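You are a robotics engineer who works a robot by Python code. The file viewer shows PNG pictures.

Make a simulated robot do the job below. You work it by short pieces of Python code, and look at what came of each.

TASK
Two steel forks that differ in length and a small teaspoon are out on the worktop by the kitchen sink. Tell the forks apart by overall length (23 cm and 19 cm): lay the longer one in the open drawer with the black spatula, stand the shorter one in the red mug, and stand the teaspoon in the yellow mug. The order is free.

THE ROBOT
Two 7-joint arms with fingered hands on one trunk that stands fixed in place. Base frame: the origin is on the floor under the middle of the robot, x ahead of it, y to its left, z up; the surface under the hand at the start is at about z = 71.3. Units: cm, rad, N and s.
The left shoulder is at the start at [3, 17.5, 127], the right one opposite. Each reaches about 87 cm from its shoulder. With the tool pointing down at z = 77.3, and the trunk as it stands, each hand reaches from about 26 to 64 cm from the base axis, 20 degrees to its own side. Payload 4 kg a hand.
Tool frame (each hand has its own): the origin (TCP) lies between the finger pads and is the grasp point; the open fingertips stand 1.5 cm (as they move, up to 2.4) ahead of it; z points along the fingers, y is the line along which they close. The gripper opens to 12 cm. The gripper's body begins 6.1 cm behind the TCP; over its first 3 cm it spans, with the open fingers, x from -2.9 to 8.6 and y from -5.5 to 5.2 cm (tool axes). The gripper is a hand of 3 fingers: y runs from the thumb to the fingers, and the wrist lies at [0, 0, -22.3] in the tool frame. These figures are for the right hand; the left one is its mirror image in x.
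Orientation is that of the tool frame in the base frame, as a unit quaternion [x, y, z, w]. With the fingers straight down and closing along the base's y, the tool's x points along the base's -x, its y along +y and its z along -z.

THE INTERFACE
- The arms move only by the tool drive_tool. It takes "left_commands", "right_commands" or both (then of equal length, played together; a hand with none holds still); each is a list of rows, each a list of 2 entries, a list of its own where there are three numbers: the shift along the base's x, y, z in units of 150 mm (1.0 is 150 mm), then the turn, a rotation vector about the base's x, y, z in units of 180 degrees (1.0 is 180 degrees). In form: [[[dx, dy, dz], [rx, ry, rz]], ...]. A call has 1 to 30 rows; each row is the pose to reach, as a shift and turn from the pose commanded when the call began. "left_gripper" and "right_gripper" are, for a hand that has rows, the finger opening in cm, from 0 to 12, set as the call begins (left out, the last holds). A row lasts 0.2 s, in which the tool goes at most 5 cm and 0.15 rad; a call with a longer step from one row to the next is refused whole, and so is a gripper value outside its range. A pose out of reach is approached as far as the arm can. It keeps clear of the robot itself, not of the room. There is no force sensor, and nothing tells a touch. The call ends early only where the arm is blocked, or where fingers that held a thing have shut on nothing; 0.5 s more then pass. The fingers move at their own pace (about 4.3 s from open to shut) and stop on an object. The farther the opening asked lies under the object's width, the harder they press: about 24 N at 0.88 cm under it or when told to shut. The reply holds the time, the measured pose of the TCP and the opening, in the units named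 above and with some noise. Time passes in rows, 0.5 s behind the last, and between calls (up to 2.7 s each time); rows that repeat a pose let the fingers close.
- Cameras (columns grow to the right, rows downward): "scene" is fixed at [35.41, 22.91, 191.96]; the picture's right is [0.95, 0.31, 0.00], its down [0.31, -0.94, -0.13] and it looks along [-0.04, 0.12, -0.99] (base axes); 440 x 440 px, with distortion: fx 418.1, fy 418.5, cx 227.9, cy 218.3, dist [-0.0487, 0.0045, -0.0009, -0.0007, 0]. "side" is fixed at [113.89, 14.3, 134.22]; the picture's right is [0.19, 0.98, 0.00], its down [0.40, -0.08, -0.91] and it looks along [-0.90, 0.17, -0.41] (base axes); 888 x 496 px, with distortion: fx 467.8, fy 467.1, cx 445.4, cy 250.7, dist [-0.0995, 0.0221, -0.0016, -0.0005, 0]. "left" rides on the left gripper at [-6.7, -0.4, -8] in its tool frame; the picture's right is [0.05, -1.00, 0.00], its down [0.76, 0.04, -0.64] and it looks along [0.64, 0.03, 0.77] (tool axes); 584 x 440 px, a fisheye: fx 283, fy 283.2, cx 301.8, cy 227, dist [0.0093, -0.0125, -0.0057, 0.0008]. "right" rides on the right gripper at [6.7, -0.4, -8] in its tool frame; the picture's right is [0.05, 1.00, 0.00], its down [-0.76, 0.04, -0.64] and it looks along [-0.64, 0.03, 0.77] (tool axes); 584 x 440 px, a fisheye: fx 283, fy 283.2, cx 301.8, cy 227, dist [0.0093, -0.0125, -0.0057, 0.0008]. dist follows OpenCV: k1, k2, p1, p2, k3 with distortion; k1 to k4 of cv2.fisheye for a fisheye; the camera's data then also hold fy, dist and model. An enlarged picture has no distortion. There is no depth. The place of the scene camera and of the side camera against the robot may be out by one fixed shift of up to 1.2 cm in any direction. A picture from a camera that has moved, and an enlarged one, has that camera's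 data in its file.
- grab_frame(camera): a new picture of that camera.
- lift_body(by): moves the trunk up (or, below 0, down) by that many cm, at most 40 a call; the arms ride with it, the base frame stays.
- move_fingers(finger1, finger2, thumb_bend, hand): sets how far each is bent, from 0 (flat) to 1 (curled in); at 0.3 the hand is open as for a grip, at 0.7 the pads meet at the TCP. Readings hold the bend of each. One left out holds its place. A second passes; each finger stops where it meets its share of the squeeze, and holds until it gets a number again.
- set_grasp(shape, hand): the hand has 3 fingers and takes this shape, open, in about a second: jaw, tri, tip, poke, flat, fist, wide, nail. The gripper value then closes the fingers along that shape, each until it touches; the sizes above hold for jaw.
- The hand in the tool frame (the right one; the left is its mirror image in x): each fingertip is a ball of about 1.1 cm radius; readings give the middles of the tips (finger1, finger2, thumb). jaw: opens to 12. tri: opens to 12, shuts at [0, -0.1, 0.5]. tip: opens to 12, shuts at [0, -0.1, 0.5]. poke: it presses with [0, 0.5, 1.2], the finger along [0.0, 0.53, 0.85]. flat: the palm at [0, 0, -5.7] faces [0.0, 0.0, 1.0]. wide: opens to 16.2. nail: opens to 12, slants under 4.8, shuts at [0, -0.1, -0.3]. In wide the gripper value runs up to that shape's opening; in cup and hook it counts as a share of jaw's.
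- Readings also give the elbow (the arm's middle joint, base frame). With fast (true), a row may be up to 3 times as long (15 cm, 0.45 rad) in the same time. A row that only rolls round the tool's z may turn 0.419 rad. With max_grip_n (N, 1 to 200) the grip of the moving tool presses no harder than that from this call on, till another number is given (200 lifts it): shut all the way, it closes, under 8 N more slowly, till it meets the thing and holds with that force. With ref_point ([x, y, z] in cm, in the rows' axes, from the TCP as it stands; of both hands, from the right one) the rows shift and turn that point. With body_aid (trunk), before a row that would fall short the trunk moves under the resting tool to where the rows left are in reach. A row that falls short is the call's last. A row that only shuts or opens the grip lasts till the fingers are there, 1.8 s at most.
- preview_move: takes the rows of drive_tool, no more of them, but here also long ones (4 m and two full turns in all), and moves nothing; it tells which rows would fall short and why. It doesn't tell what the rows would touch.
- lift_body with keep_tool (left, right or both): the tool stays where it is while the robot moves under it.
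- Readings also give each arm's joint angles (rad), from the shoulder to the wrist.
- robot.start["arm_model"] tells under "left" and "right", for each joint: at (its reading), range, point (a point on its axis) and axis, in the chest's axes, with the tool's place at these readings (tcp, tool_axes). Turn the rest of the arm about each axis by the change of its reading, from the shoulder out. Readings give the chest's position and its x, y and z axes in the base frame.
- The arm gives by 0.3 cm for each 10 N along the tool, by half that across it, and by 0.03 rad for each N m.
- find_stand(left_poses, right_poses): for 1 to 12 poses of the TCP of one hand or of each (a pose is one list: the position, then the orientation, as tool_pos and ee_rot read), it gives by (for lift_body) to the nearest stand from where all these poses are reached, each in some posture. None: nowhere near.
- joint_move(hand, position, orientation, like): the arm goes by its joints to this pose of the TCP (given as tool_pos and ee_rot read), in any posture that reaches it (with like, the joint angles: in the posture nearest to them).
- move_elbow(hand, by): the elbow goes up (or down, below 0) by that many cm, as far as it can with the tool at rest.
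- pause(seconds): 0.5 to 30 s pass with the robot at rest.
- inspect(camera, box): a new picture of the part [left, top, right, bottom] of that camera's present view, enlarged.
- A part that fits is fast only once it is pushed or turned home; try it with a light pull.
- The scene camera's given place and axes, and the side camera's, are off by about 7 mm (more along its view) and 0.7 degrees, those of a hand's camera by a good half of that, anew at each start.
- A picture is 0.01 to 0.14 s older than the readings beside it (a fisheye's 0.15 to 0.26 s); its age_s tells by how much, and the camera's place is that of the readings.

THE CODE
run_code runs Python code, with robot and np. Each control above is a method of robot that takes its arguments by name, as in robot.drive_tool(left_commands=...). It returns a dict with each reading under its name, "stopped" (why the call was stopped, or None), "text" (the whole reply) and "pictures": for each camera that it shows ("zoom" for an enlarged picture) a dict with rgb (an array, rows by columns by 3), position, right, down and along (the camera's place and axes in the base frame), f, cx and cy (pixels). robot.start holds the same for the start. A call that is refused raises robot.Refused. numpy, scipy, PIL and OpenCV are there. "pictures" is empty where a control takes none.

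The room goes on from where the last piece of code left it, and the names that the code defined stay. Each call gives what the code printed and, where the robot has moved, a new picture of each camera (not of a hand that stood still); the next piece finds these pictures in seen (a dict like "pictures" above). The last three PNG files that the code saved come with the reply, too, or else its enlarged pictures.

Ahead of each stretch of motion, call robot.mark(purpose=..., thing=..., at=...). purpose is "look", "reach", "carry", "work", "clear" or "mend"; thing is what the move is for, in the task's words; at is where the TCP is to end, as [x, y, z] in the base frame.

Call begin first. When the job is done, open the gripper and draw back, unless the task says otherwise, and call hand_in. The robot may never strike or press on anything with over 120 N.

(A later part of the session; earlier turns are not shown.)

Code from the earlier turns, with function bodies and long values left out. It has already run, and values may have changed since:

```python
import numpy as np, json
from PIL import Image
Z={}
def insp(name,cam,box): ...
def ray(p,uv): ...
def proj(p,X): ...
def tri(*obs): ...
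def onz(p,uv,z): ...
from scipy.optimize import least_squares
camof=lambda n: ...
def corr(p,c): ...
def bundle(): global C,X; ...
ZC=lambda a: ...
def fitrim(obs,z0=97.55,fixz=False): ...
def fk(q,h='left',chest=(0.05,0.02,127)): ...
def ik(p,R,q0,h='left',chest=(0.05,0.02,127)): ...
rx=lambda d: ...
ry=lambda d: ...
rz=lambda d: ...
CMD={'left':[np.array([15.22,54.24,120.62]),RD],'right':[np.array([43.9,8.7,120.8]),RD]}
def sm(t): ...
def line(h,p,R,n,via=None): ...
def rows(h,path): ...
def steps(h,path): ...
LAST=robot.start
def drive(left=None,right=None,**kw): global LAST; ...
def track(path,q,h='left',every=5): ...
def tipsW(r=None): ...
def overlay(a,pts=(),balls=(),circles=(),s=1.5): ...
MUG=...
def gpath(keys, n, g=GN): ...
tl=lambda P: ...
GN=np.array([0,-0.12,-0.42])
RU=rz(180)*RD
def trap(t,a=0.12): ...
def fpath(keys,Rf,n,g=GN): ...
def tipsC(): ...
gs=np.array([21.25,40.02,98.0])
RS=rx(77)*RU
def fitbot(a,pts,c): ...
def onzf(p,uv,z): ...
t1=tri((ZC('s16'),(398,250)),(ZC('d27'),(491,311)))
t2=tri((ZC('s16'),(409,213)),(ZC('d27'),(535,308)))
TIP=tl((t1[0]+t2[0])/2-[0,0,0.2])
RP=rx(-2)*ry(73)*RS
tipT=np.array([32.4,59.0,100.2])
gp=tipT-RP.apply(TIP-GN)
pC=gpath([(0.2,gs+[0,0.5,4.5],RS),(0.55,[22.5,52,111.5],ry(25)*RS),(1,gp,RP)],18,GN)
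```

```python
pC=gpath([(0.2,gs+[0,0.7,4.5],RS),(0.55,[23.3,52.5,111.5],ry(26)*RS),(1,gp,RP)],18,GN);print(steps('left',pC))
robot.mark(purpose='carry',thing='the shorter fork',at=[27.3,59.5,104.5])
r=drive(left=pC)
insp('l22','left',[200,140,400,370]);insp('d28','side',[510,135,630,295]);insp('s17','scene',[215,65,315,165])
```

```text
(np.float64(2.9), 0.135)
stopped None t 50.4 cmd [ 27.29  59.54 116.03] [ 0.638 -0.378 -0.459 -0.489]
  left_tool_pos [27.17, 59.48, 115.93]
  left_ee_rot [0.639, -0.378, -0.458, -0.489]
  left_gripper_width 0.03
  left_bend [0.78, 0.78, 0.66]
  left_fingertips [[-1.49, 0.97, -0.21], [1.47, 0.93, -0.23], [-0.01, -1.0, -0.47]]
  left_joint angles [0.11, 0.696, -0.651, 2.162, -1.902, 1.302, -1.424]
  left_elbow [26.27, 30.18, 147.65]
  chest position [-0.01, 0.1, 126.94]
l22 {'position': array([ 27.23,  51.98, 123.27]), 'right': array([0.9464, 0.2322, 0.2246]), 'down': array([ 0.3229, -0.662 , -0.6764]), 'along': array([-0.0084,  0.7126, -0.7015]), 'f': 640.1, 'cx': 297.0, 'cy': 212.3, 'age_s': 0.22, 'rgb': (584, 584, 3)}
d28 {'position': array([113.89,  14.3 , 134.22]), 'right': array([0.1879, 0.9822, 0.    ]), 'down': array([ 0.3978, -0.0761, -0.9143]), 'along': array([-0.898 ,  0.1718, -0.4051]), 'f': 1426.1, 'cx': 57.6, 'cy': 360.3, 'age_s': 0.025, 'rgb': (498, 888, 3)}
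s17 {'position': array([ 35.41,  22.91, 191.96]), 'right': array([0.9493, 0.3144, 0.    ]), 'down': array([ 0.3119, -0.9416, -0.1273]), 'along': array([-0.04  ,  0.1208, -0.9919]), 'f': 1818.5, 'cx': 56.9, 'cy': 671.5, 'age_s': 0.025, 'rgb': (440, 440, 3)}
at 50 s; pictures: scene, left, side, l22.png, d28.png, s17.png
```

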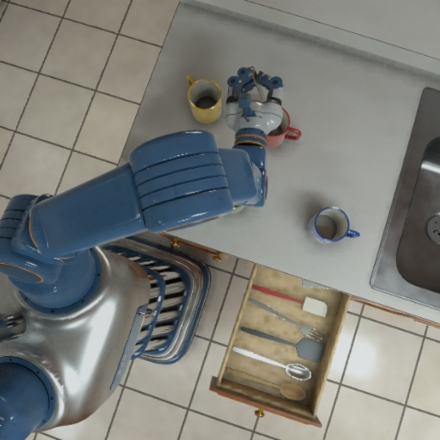

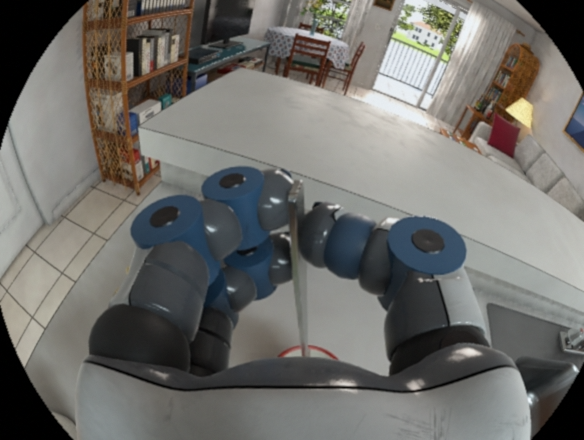

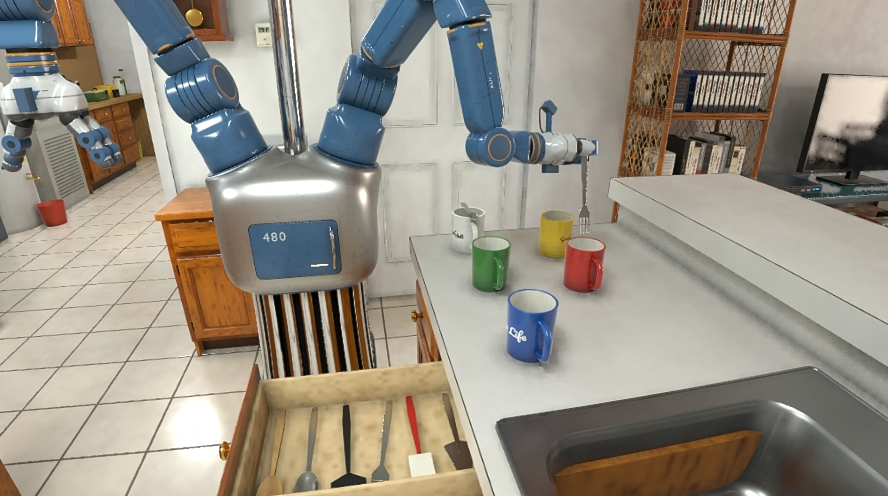

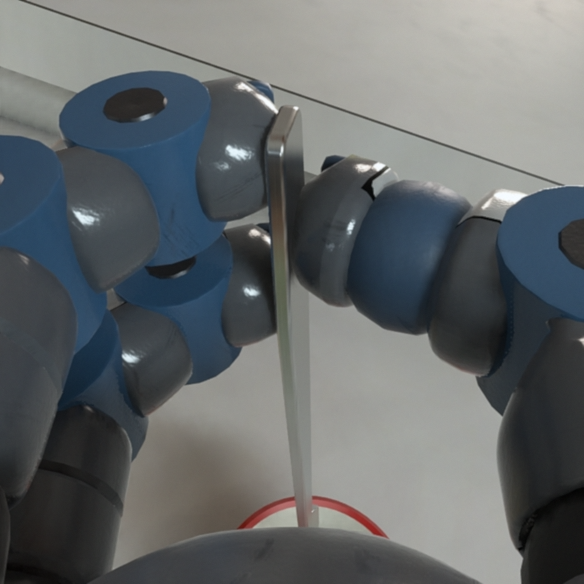

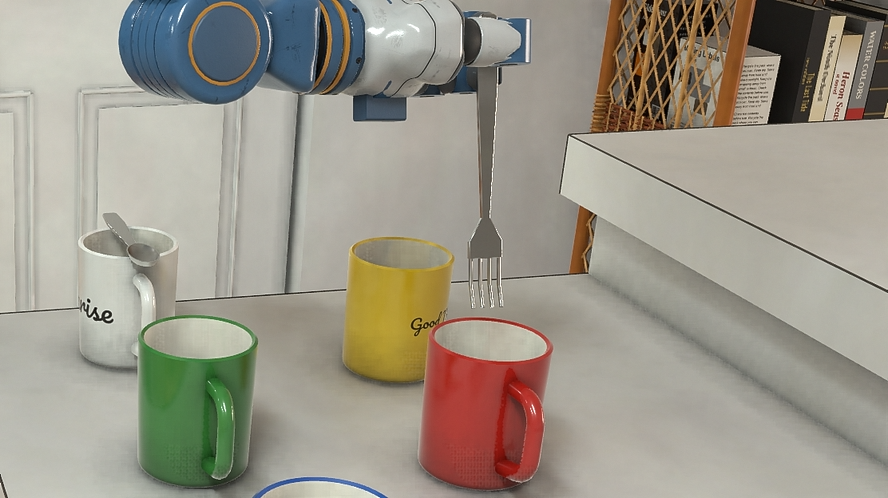

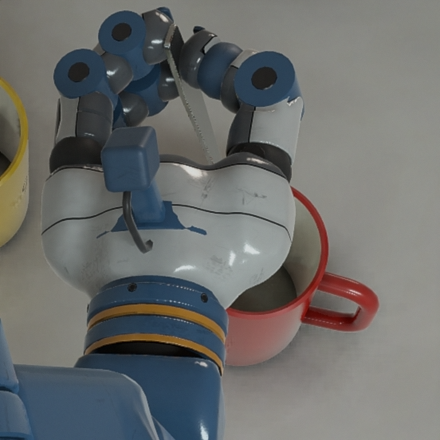

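```python
tp=CMD['left'][0]+CMD['left'][1].apply(TIP)
o,dd=ray(ZC('d28'),(487,306));m=o+dd*(tp[0]-o[0])/dd[0];print(tp.round(2),m.round(2))
print('neck',tri((ZC('l22'),(305,520)),(ZC('d28'),(485,205))),(CMD['left'][0]+CMD['left'][1].apply([10,-0.1,-0.2])).round(2))
assert np.linalg.norm(m-tp)<0.6
gf=gp+np.array([31.85,59.16,88.62])-m;print(gf)
pp=gpath([(0.5,(gp+gf)/2+[0.3,0,0],RP),(1,gf,RP)],8,GN)
robot.mark(purpose='carry',thing='the shorter fork',at=pp[-1][0].round(1).tolist())
r=drive(left=pp)
insp('l23','left',[200,140,400,370]);insp('d29','side',[520,185,630,305]);insp('s18','scene',[215,65,315,165])
```

```text
[ 32.4  59.  100.2] [ 32.4   58.62 100.15]
neck (array([ 29.78,  58.67, 106.2 ]), [0.28, 0.28]) [ 30.35  59.04 106.52]
[ 26.94190112  59.70052649 104.57261149]
stopped None t 52.5 cmd [ 26.74  60.08 104.5 ] [ 0.638 -0.378 -0.459 -0.489]
  left_tool_pos [26.82, 60.11, 104.59]
  left_ee_rot [0.638, -0.377, -0.458, -0.491]
  left_gripper_width 0.03
  left_bend [0.78, 0.79, 0.66]
  left_fingertips [[-1.48, 0.98, -0.04], [1.47, 0.93, -0.23], [-0.01, -1.0, -0.47]]
  left_joint angles [0.265, 1.042, -0.585, 1.997, -1.887, 1.285, -1.213]
  left_elbow [31.73, 31.47, 136.81]
  chest position [-0.05, 0.06, 126.95]
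l23 {'position': array([ 26.81,  52.57, 111.95]), 'right': array([0.9449, 0.2328, 0.2302]), 'down': array([ 0.3273, -0.6593, -0.677 ]), 'along': array([-0.0058,  0.715 , -0.6991]), 'f': 640.1, 'cx': 297.0, 'cy': 212.3, 'age_s': 0.193, 'rgb': (584, 584, 3)}
d29 {'position': array([113.89,  14.3 , 134.22]), 'right': array([0.1879, 0.9822, 0.    ]), 'down': array([ 0.3978, -0.0761, -0.9143]), 'along': array([-0.898 ,  0.1718, -0.4051]), 'f': 1905.6, 'cx': -91.1, 'cy': 272.1, 'age_s': 0.031, 'rgb': (498, 888, 3)}
s18 {'position': array([ 35.41,  22.91, 191.96]), 'right': array([0.9493, 0.3144, 0.    ]), 'down': array([ 0.3119, -0.9416, -0.1273]), 'along': array([-0.04  ,  0.1208, -0.9919]), 'f': 1818.5, 'cx': 56.9, 'cy': 671.5, 'age_s': 0.031, 'rgb': (440, 440, 3)}
at 53 s; pictures: scene, left, side, l23.png, d29.png, s18.png
```

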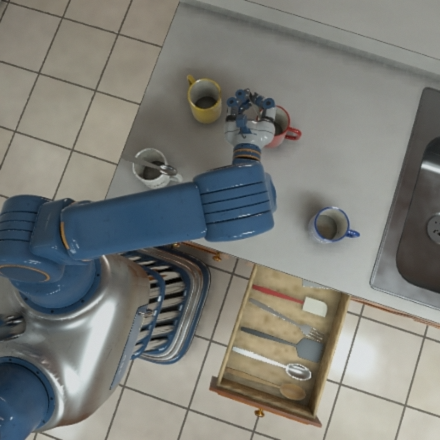

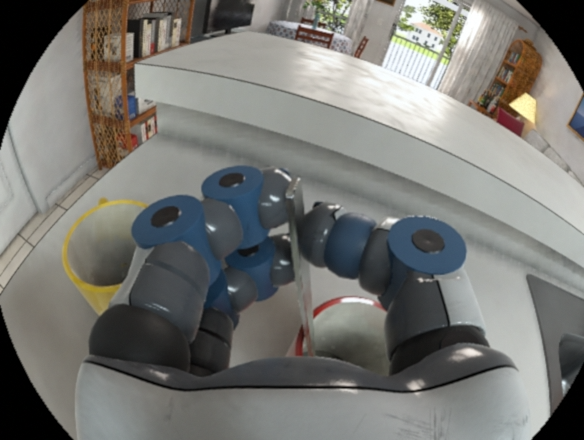

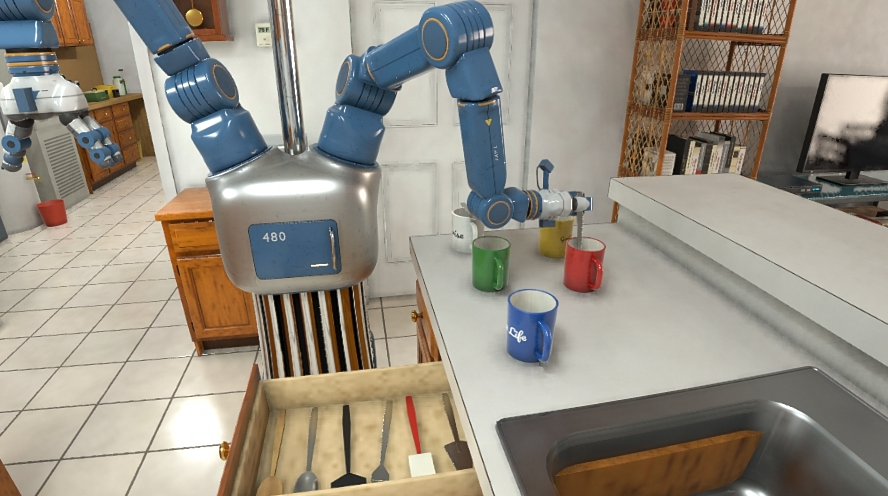

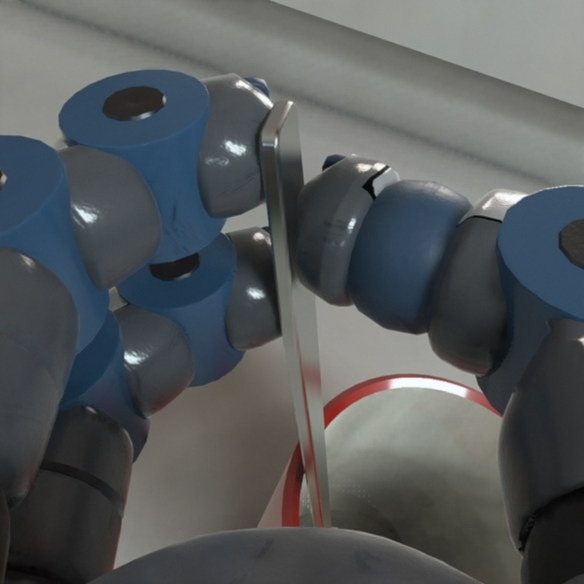

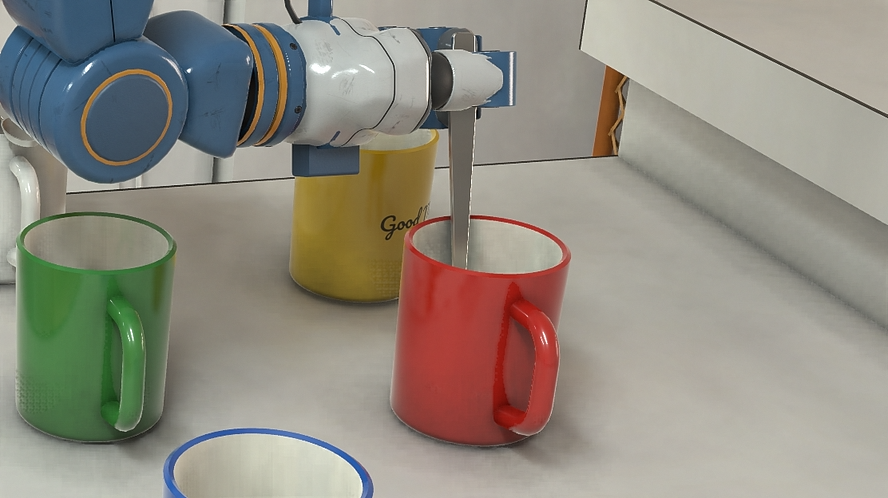

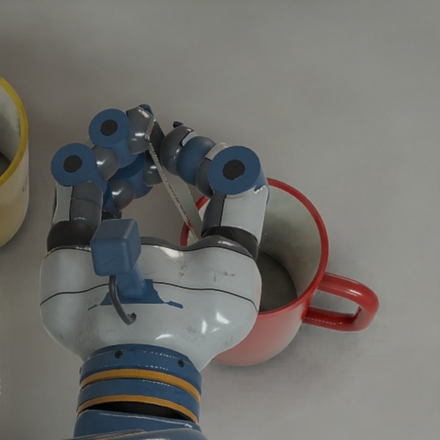

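```python
robot.mark(purpose='clear',thing='the shorter fork',at=[24.7,60,111.5])
r=drive(left=[tuple(CMD['left'])],left_gripper=3.5)
insp('d30','side',[520,185,630,305]);insp('s19','scene',[215,65,315,165])
print('yellow handle',tri((ZC('s4'),(48,104)),(ZC('l2'),(240,523))))
```

```text
stopped None t 54.1 cmd [ 26.74  60.08 104.5 ] [ 0.638 -0.378 -0.459 -0.489]
  left_tool_pos [26.7, 60.18, 104.41]
  left_ee_rot [0.639, -0.378, -0.458, -0.489]
  left_gripper_width 3.52
  left_bend [0.64, 0.63, 0.52]
  left_fingertips [[-1.63, 2.79, -0.35], [1.44, 2.79, -0.33], [-0.07, -2.9, -0.46]]
  left_joint angles [0.264, 1.042, -0.585, 1.997, -1.887, 1.285, -1.216]
  left_elbow [31.73, 31.47, 136.81]
  chest position [-0.01, 0.1, 126.94]
d30 {'position': array([113.89,  14.3 , 134.22]), 'right': array([0.1879, 0.9822, 0.    ]), 'down': array([ 0.3978, -0.0761, -0.9143]), 'along': array([-0.898 ,  0.1718, -0.4051]), 'f': 1905.6, 'cx': -91.1, 'cy': 272.1, 'age_s': 0.035, 'rgb': (498, 888, 3)}
s19 {'position': array([ 35.41,  22.91, 191.96]), 'right': array([0.9493, 0.3144, 0.    ]), 'down': array([ 0.3119, -0.9416, -0.1273]), 'along': array([-0.04  ,  0.1208, -0.9919]), 'f': 1818.5, 'cx': 56.9, 'cy': 671.5, 'age_s': 0.035, 'rgb': (440, 440, 3)}
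yellow handle (array([ 9.71, 63.97, 97.06]), [0.04, 0.04])
at 54 s; pictures: scene, left, side, d30.png, s19.png
```

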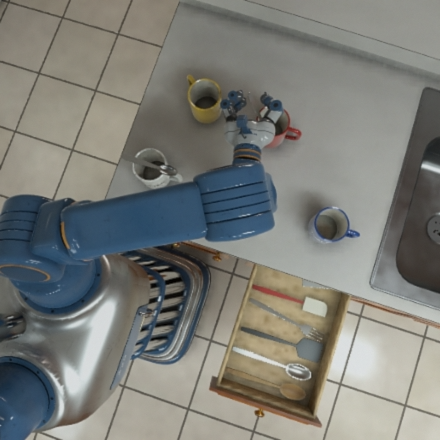

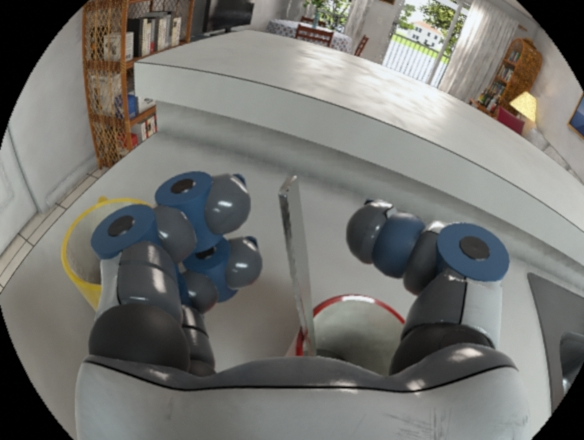

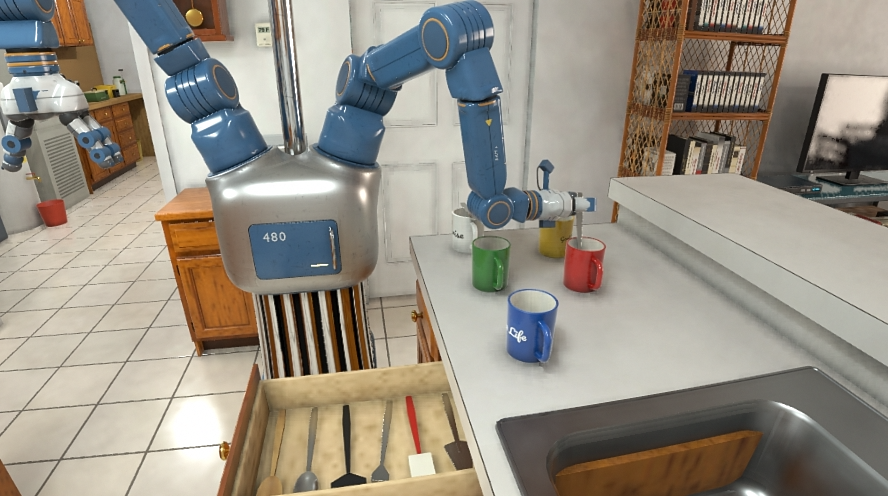

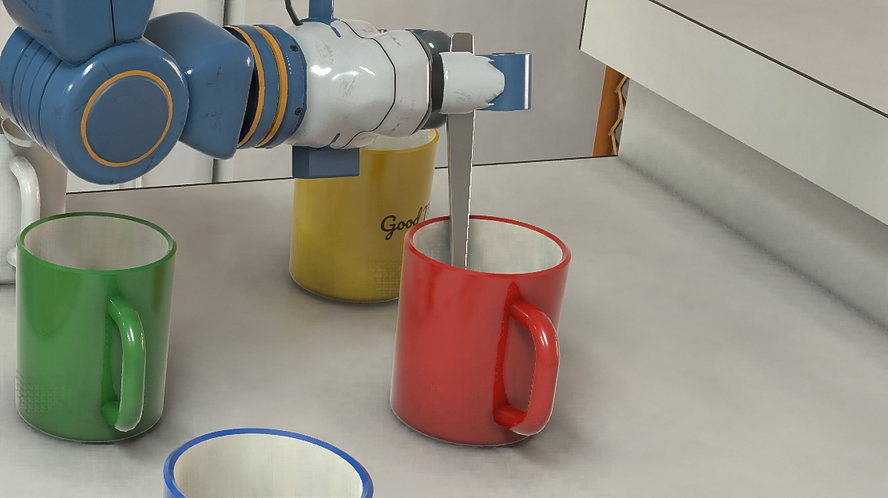

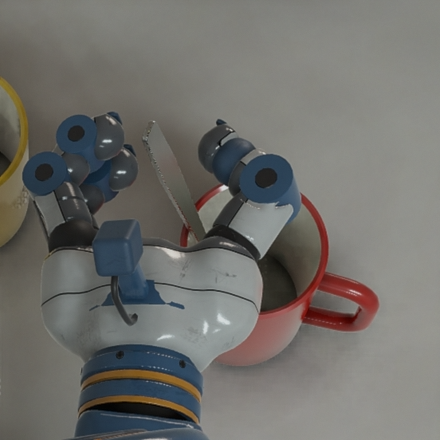

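```python
RT=rx(-92)*RU
gt=np.array([2.85,40.04,98.0]);zt=RT.apply([0,0,1])
g0=CMD['left'][0]+CMD['left'][1].apply(GN);ax=RP.apply([-1,0,0])
save=list(CMD['left'])
def Rf(t):
    s=trap((t-0.15)/0.85,0.1)
    return rx(-2*(1-s))*ry(73*(1-s)**1.3)*rx(77-169*s)*RU
pD=fpath([(0.17,g0+8*ax),(0.3,[22,59,114]),(0.55,[10,53,111]),(0.8,[2.9,47,103]),(1,gt-4.5*zt)],Rf,30);print(steps('left',pD))
q=track(pD,np.array(LAST['left_joint angles']),every=3)
print(robot.preview_move(left_commands=rows('left',pD))['text'])
CMD['left']=list(pD[-1]);pE=gpath([(1,gt,RT)],5,GN);q=track(pE,q);CMD['left']=list(pE[-1])
RN=rx(-103)*RU
RP2=rz(90)*rx(4)*ry(73)*RN;print(RP2.as_matrix().round(2))
pF=gpath([(0.2,gt+[0,0.3,4.5],RT),(0.6,[9,49,110],rz(45)*ry(35)*RT),(1,[14.9,56.3,112],RP2)],22,GN);print(steps('left',pF));q=track(pF,q,every=3);CMD['left']=list(pF[-1])
pG=gpath([(1,[14.9,56.1,100.5],RP2)],5,GN);q=track(pG,q)
CMD['left']=save
print(robot.preview_move(left_commands=rows('left',pD[1::2]+pE[-1:]+pF[1::2]+pG[-1:]))['text'])
```

```text
(np.float64(2.17), 0.146)
2 [ 25.7  60.2 108.8] [ 0.22  0.92 -0.63  2.1  -1.93  1.28 -1.24] 0.0 elbow [ 30.  31. 141.] wrist [ 30.  39. 111.]
5 [ 23.9  60.3 112.7] [ 0.18  0.77 -0.66  2.17 -1.91  1.26 -1.3 ] 0.0 elbow [ 27.  31. 145.] wrist [ 30.  39. 115.]
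8 [ 21.7  59.3 113.8] [ 0.21  0.61 -0.59  2.06 -1.53  1.18 -1.5 ] 0.0 elbow [ 24.  32. 149.] wrist [ 33.  42. 121.]
11 [ 17.3  57.2 113.1] [ 0.32  0.45 -0.53  2.01 -1.17  1.1  -1.71] 0.0 elbow [ 19.  34. 151.] wrist [ 32.  46. 126.]
14 [ 11.9  54.2 111.5] [ 0.52  0.31 -0.5   2.01 -0.81  1.01 -2.01] 0.0 elbow [ 14.  36. 153.] wrist [ 25.  51. 129.]
17 [  7.9  51.5 109.5] [ 0.79  0.31 -0.46  1.94 -0.38  1.04 -2.46] 0.0 elbow [ 11.  38. 152.] wrist [ 18.  57. 129.]
20 [  4.5  48.8 106.2] [ 1.1   0.47 -0.39  1.82 -0.06  1.2  -2.88] 0.0 elbow [ 10.  43. 148.] wrist [ 10.  62. 123.]
23 [  2.9  46.6 102.9] [ 1.49  0.71 -0.07  1.61 -0.03  1.49 -3.  ] 0.0 elbow [  5.  48. 140.] wrist [  5.  65. 115.]
26 [ 2.9 44.9 99.8] [ 1.67  1.02  0.17  1.35 -0.1   1.82 -3.  ] 0.0 elbow [  1.  51. 130.] wrist [  3.  67. 104.]
29 [ 2.8 44.1 98. ] [ 1.7   1.21  0.23  1.2  -0.12  2.01 -3.  ] 0.29 elbow [ -0.  51. 124.] wrist [ 3. 66. 97.]
every row is in reach
left fingertips at the last pose, as now bent (base frame): [[1.2, 44.5, 100.7], [4.3, 44.5, 100.7], [2.8, 44.5, 95.0]]
4 [ 2.8 39.6 98.1] [ 1.72  1.15  0.23  1.41 -0.12  1.86 -2.99] 0.0 elbow [ -1.  51. 126.] wrist [ 3. 62. 97.]
[[-0.07 -0.2   0.98]
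 [ 0.29  0.93  0.22]
 [-0.95  0.3  -0.  ]]
(np.float64(1.85), 0.179)
2 [  2.8  39.8 100.9] [ 1.73  1.07  0.24  1.49 -0.11  1.86 -2.99] 0.0 elbow [ -1.  51. 129.] wrist [  3.  62. 100.]
5 [  3.2  40.6 104.2] [ 1.75  0.99  0.23  1.53 -0.05  1.9  -2.95] 0.0 elbow [ -1.  50. 131.] wrist [  2.  63. 103.]
8 [  5.5  43.7 107.2] [ 1.78  0.94  0.17  1.49  0.22  1.98 -2.71] 0.0 elbow [ -2.  50. 133.] wrist [ -2.  65. 106.]
11 [  8.4  47.5 109.6] [ 1.8   0.87  0.09  1.52  0.55  1.96 -2.39] 0.0 elbow [ -3.  49. 135.] wrist [ -6.  65. 109.]
14 [ 10.8  50.7 110.7] [ 1.83  0.82  0.05  1.61  0.83  1.9  -2.16] 0.0 elbow [ -4.  49. 137.] wrist [ -8.  63. 110.]
17 [ 13.5  54.1 111.6] [ 1.86  0.74  0.03  1.85  1.21  1.77 -1.93] 0.0 elbow [ -4.  48. 140.] wrist [ -9.  57. 110.]
20 [ 15.1  56.3 112. ] [ 1.86  0.65  0.05  2.07  1.52  1.64 -1.81] 0.0 elbow [ -3.  47. 142.] wrist [ -7.  52. 112.]
21 [ 15.3  56.5 112. ] [ 1.86  0.65  0.05  2.09  1.55  1.63 -1.81] 0.0 elbow [ -3.  47. 142.] wrist [ -6.  52. 112.]
4 [ 15.3  56.3 100.5] [ 1.84  0.99  0.05  1.86  1.55  1.61 -1.93] 0.0 elbow [ -5.  50. 131.] wrist [ -6.  52. 101.]
left hand would fall short: row 21 (row 21: joint 4 at its end (1 is at the shoulder); short by 2.3 cm and 3.997 rad; another posture of the arm reaches the last pose; with body_aid the robot looks for a place from which the rows are in reach)
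left fingertips at the last pose, as now bent (base frame): [[14.5, 58.4, 102.9], [14.3, 59.3, 99.9], [15.4, 53.5, 99.6]]
at 54 s; pictures: scene, side
```

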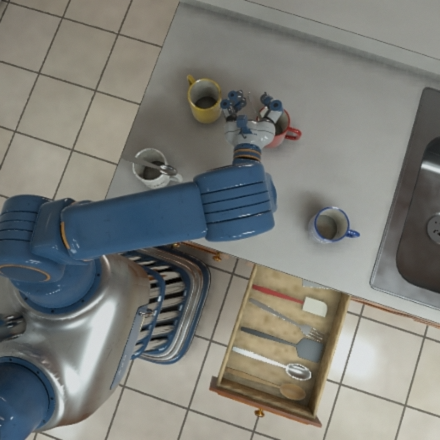

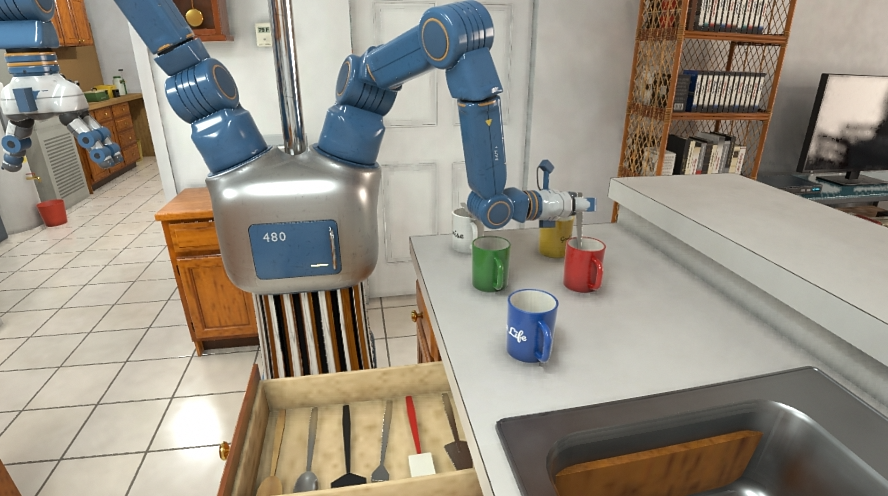

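```python
def rows(h,path):
    p0,R0=CMD[h];out=[];prev=np.zeros(3)
    for p,R in path:
        v=(R*R0.inv()).as_rotvec();a=np.linalg.norm(v)
        if a>1e-6:
            w=v*(a-2*np.pi)/a
            if np.linalg.norm(w-prev)<np.linalg.norm(v-prev):v=w
        prev=v;out.append([((p-p0)/15).tolist(),(v/np.pi).tolist()])
    return out
def Rf(t):
    s=trap((t-0.15)/0.85,0.1)
    return rx(-2*(1-s))*ry(73*(1-s)**1.3)*rx(77-163*s)*RU
pD=fpath([(0.17,g0+8*ax),(0.3,[22,59,114]),(0.55,[10,53,111]),(0.8,[2.8,46.5,103]),(1,gt+[-0.1,3.5,0.2])],Rf,30);print(steps('left',pD))
print(robot.preview_move(left_commands=rows('left',pD[1::2]+pE[-1:]+pF[1::2]+pG[-1:]))['text'])
pv=robot.preview_move(left_commands=rows('left',pD))['text'];print(pv)
if 'every row is in reach' in pv:
    robot.mark(purpose='reach',thing='the teaspoon',at=(gt-RT.apply(GN)).round(1).tolist())
    r=drive(left=pD,left_gripper=2.8)
    insp('l24','left',[200,110,400,330]);insp('d31','side',[440,180,530,260]);insp('s20','scene',[100,105,190,195])
```

```text
(np.float64(2.16), 0.142)
every row is in reach
left fingertips at the last pose, as now bent (base frame): [[14.5, 58.4, 102.9], [14.3, 59.3, 99.9], [15.4, 53.5, 99.6]]
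every row is in reach
left fingertips at the last pose, as now bent (base frame): [[1.1, 43.2, 101.1], [4.2, 43.2, 101.1], [2.7, 43.8, 95.4]]
stopped None t 60.5 cmd [ 2.75 43.11 98.29] [-0.731  0.    -0.    -0.682]
  left_tool_pos [2.82, 43.07, 98.17]
  left_ee_rot [0.731, 0.0, 0.001, 0.682]
  left_gripper_width 2.66
  left_bend [0.67, 0.66, 0.55]
  left_fingertips [[-1.43, 2.41, -0.35], [1.54, 2.47, -0.34], [0.04, -2.63, -0.4]]
  left_joint angles [1.756, 1.131, 0.305, 1.323, -0.164, 1.88, -2.96]
  left_elbow [-1.54, 50.77, 126.53]
  chest position [-0.03, 0.1, 126.96]
l24 {'position': array([-3.89, 50.95, 98.4 ]), 'right': array([ 0.0559,  0.0698, -0.996 ]), 'down': array([0.7643, 0.6388, 0.0877]), 'along': array([ 0.6423, -0.7662, -0.0176]), 'f': 680.8, 'cx': 297.0, 'cy': 312.4, 'age_s': 0.215, 'rgb': (584, 584, 3)}
d31 {'position': array([113.89,  14.3 , 134.22]), 'right': array([0.1879, 0.9822, 0.    ]), 'down': array([ 0.3978, -0.0761, -0.9143]), 'along': array([-0.898 ,  0.1718, -0.4051]), 'f': 2896.4, 'cx': 197.5, 'cy': 440.2, 'age_s': 0.054, 'rgb': (498, 888, 3)}
s20 {'position': array([ 35.41,  22.91, 191.96]), 'right': array([0.9493, 0.3144, 0.    ]), 'down': array([ 0.3119, -0.9416, -0.1273]), 'along': array([-0.04  ,  0.1208, -0.9919]), 'f': 2023.9, 'cx': 623.5, 'cy': 552.0, 'age_s': 0.053, 'rgb': (440, 440, 3)}
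at 61 s; pictures: scene, left, side, l24.png, d31.png, s20.png
```

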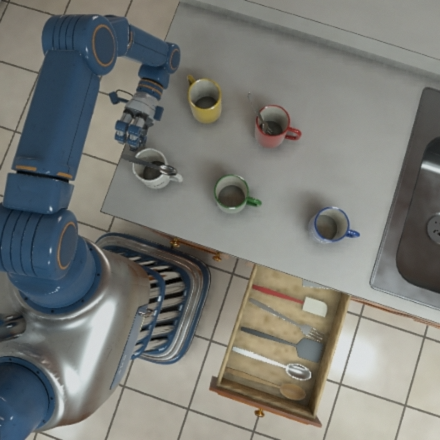

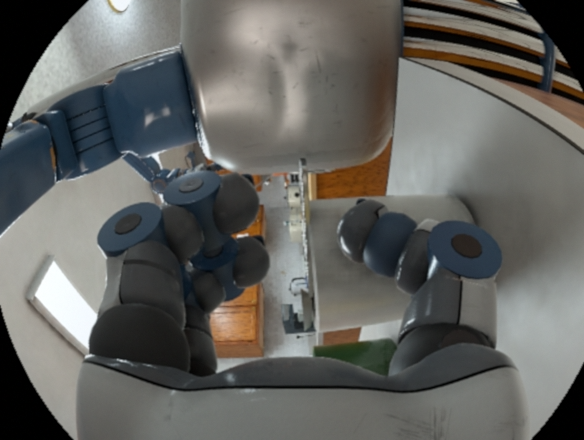

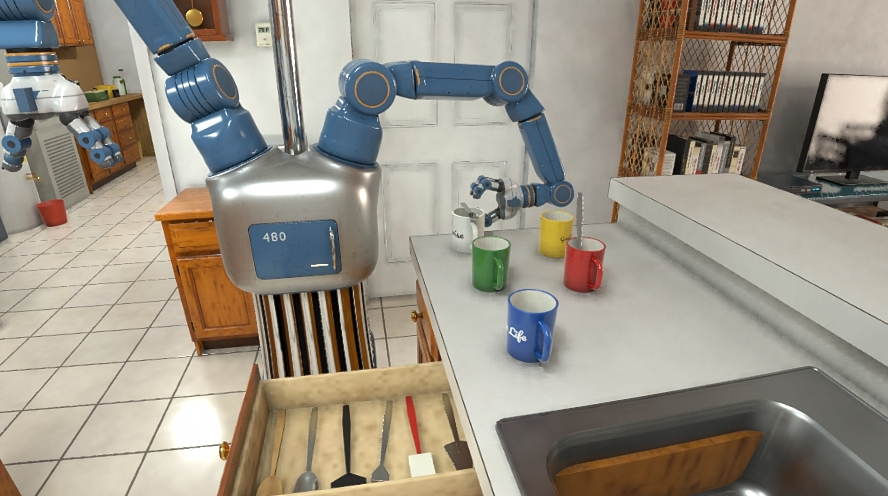

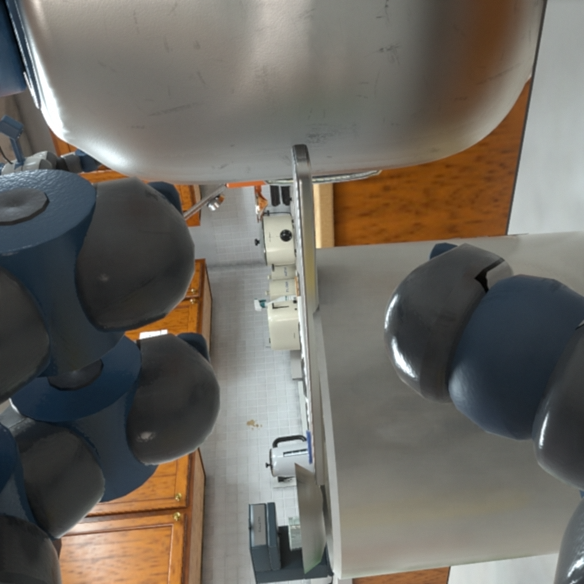

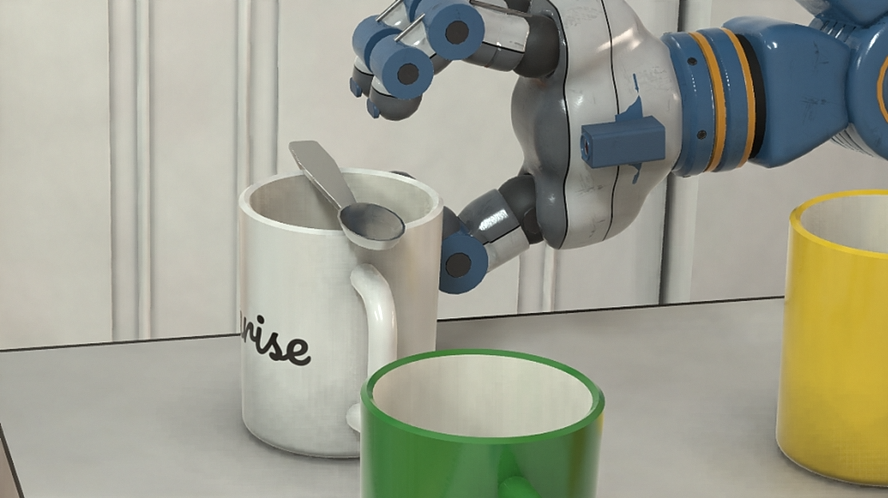

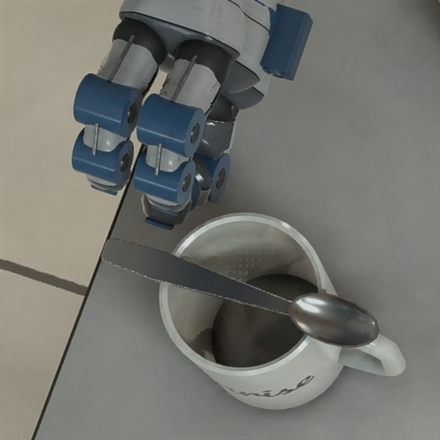

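```python
insp('s21','scene',[112,132,157,177])
print(tipsC().round(2))
print('end',onz(ZC('s20'),(103,250),97.9),tri((ZC('s20'),(103,250)),(ZC('d31'),(303,141)),(ZC('l24'),(293,152))))
print('thumb hub',tri((ZC('s20'),(222,178)),(ZC('d31'),(458,265))),'f2 hub',tri((ZC('s20'),(187,185)),(ZC('d31'),(408,74))))
print(fitrim([('s20',[(160,290),(329,295),(246,212),(246,376)])],z0=97.65,fixz=True))
overlay('s21',[X['sp_end']],tipsC(),[MUG['white']],s=1.8)
```

```text
s21 {'position': array([ 35.41,  22.91, 191.96]), 'right': array([0.9493, 0.3144, 0.    ]), 'down': array([ 0.3119, -0.9416, -0.1273]), 'along': array([-0.04  ,  0.1208, -0.9919]), 'f': 4040.3, 'cx': 1125.6, 'cy': 838.1, 'age_s': 0.053, 'rgb': (440, 440, 3)}
[[  1.32  43.29 100.72]
 [  4.29  43.28 100.78]
 [  2.79  43.7   95.69]]
end [ 1.28 39.95 97.9 ] (array([ 1.48, 39.98, 98.12]), [0.14, 0.18, 0.15])
thumb hub (array([ 3.98, 46.2 , 92.97]), [0.03, 0.03]) f2 hub (array([  5.25,  43.4 , 101.71]), [0.02, 0.02])
(array([ 8.38, 40.1 ,  4.04, 97.65]), np.float64(0.02))
at 61 s; pictures: s21.png, s21_o.png
```

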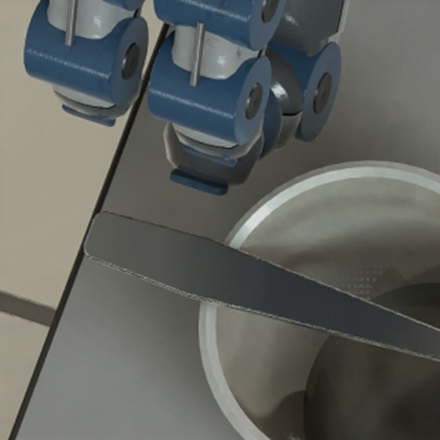

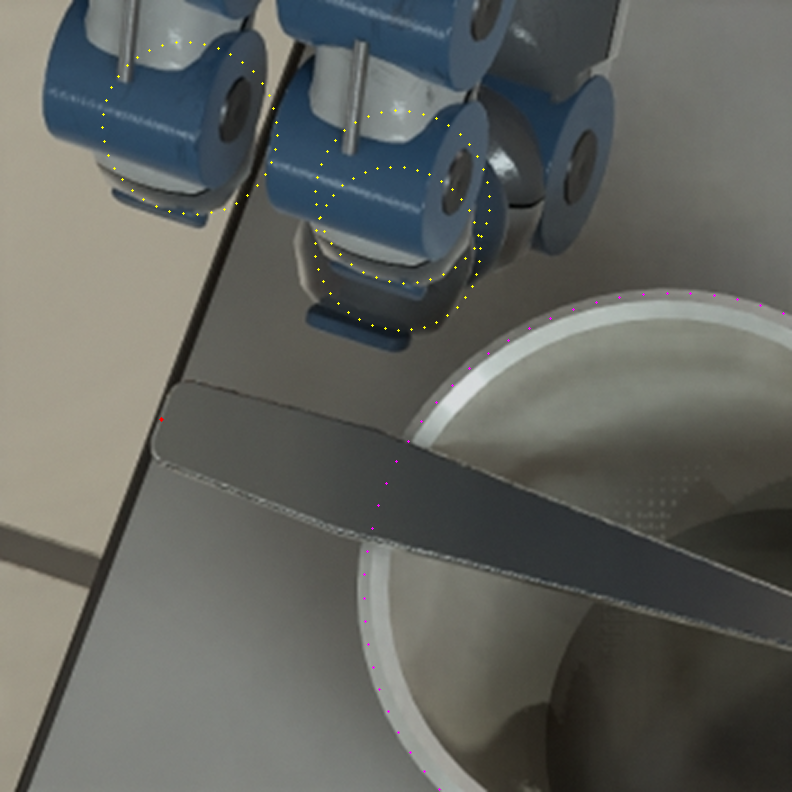

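```python
RT=rx(-92)*RU;gt=np.array([3.15,40.0,97.97])
robot.mark(purpose='reach',thing='the teaspoon',at=(gt-RT.apply(GN)).round(1).tolist())
r=drive(left=gpath([(1,gt,RT)],6,GN),left_gripper=1.6)
insp('l25','left',[220,140,380,300]);insp('d32','side',[440,180,530,260]);insp('s22','scene',[108,132,158,182])
overlay('s22',[X['sp_end']],tipsC(),[MUG['white']],s=1.8)
Image.fromarray(Z['l25']['rgb']).save('l25.png');Image.fromarray(Z['d32']['rgb']).save('d32.png')
```

```text
stopped None t 62.0 cmd [ 3.15 39.58 98.1 ] [-0.695  0.    -0.    -0.719]
  left_tool_pos [3.16, 39.49, 97.91]
  left_ee_rot [0.696, 0.0, 0.0, 0.718]
  left_gripper_width 1.56
  left_bend [0.75, 0.75, 0.59]
  left_fingertips [[-1.52, 1.93, -0.36], [1.55, 1.9, -0.31], [0.01, -1.95, -0.46]]
  left_joint angles [1.796, 1.18, 0.36, 1.41, -0.188, 1.864, -2.904]
  left_elbow [-2.92, 50.4, 125.07]
  chest position [0.04, -0.06, 127.07]
l25 {'position': array([-3.54, 47.44, 97.37]), 'right': array([ 0.0547, -0.0316, -0.998 ]), 'down': array([0.7659, 0.6427, 0.0216]), 'along': array([ 0.6408, -0.7654,  0.0594]), 'f': 973.3, 'cx': 298.9, 'cy': 318.6, 'age_s': 0.22, 'rgb': (584, 584, 3)}
d32 {'position': array([113.89,  14.3 , 134.22]), 'right': array([0.1879, 0.9822, 0.    ]), 'down': array([ 0.3978, -0.0761, -0.9143]), 'along': array([-0.898 ,  0.1718, -0.4051]), 'f': 2896.4, 'cx': 197.5, 'cy': 440.2, 'age_s': 0.025, 'rgb': (498, 888, 3)}
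s22 {'position': array([ 35.41,  22.91, 191.96]), 'right': array([0.9493, 0.3144, 0.    ]), 'down': array([ 0.3119, -0.9416, -0.1273]), 'along': array([-0.04  ,  0.1208, -0.9919]), 'f': 3643.1, 'cx': 1049.9, 'cy': 755.4, 'age_s': 0.024, 'rgb': (440, 440, 3)}
at 62 s; pictures: scene, left, side, s22_o.png, l25.png, d32.png
```

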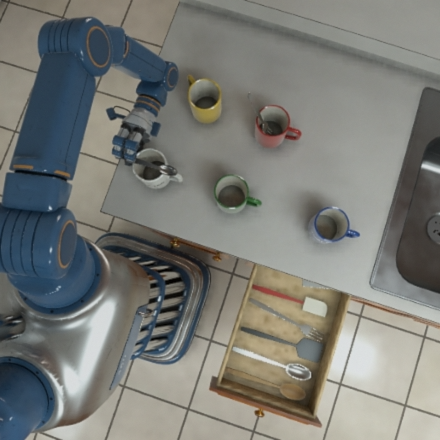

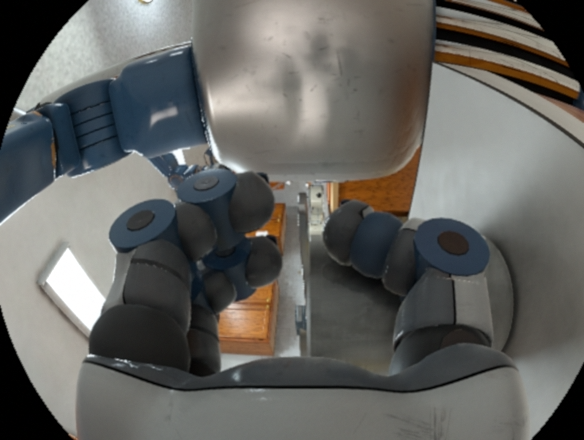

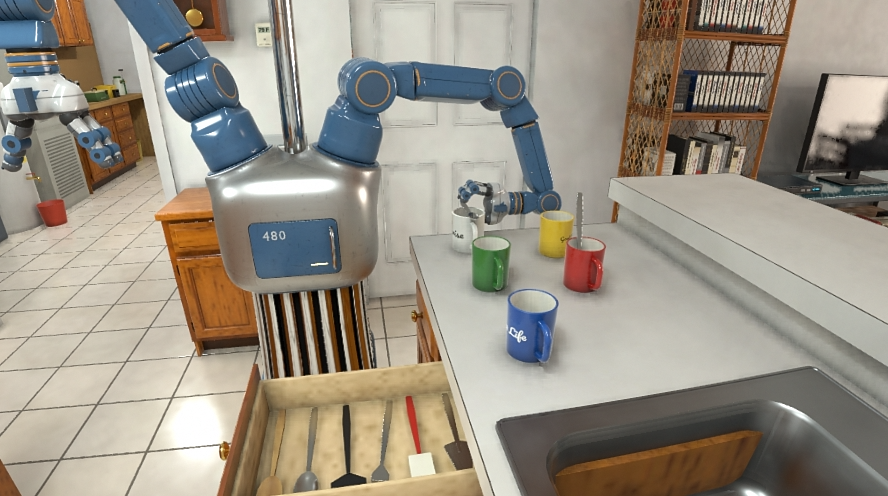

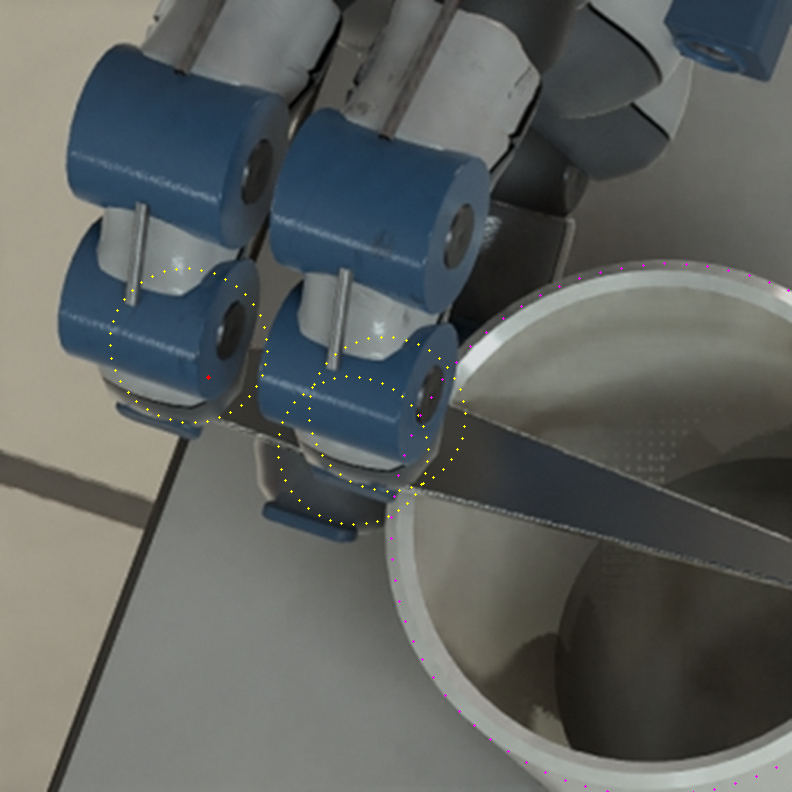

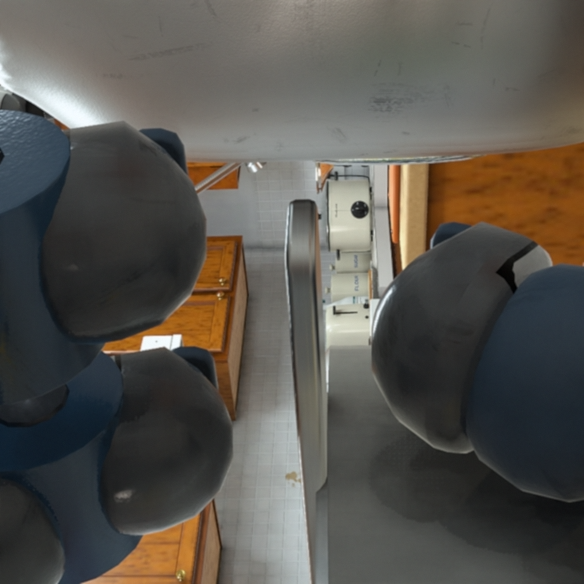

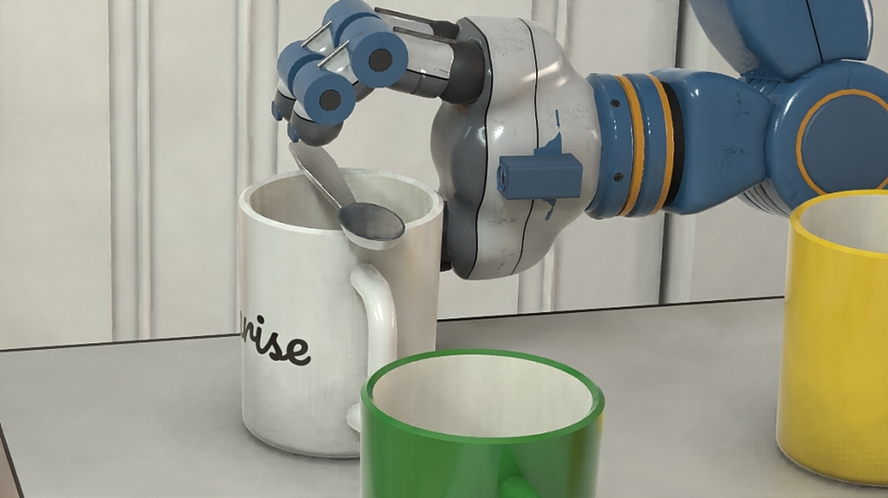

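```python
gt=np.array([3.35,40.13,98.0])
pp=gpath([(1,gt,RT)],1,GN)
r=drive(left=pp*4,left_gripper=0,max_grip_n=12)
insp('l26','left',[220,140,380,300]);insp('d33','side',[440,180,530,260]);insp('s23','scene',[100,115,190,205])
```

```text
stopped None t 63.3 cmd [ 3.35 39.71 98.13] [-0.695  0.    -0.    -0.719]
  left_tool_pos [3.33, 39.78, 98.0]
  left_ee_rot [0.696, 0.0, 0.0, 0.718]
  left_gripper_width 0.1
  left_bend [0.78, 0.79, 0.65]
  left_fingertips [[-1.48, 0.95, -0.21], [1.48, 1.03, -0.11], [0.0, -1.14, -0.57]]
  left_joint angles [1.794, 1.178, 0.361, 1.405, -0.185, 1.869, -2.901]
  left_elbow [-2.71, 50.24, 125.4]
  chest position [0.04, -0.06, 127.07]
l26 {'position': array([-3.42, 47.59, 97.38]), 'right': array([ 0.0536, -0.0314, -0.998 ]), 'down': array([0.7661, 0.6424, 0.0209]), 'along': array([ 0.6405, -0.7657,  0.0584]), 'f': 973.3, 'cx': 298.9, 'cy': 318.6, 'age_s': 0.207, 'rgb': (584, 584, 3)}
d33 {'position': array([113.89,  14.3 , 134.22]), 'right': array([0.1879, 0.9822, 0.    ]), 'down': array([ 0.3978, -0.0761, -0.9143]), 'along': array([-0.898 ,  0.1718, -0.4051]), 'f': 2896.4, 'cx': 197.5, 'cy': 440.2, 'age_s': 0.045, 'rgb': (498, 888, 3)}
s23 {'position': array([ 35.41,  22.91, 191.96]), 'right': array([0.9493, 0.3144, 0.    ]), 'down': array([ 0.3119, -0.9416, -0.1273]), 'along': array([-0.04  ,  0.1208, -0.9919]), 'f': 2025.8, 'cx': 623.6, 'cy': 503.6, 'age_s': 0.044, 'rgb': (440, 440, 3)}
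at 63 s; pictures: scene, left, side, l26.png, d33.png, s23.png
```

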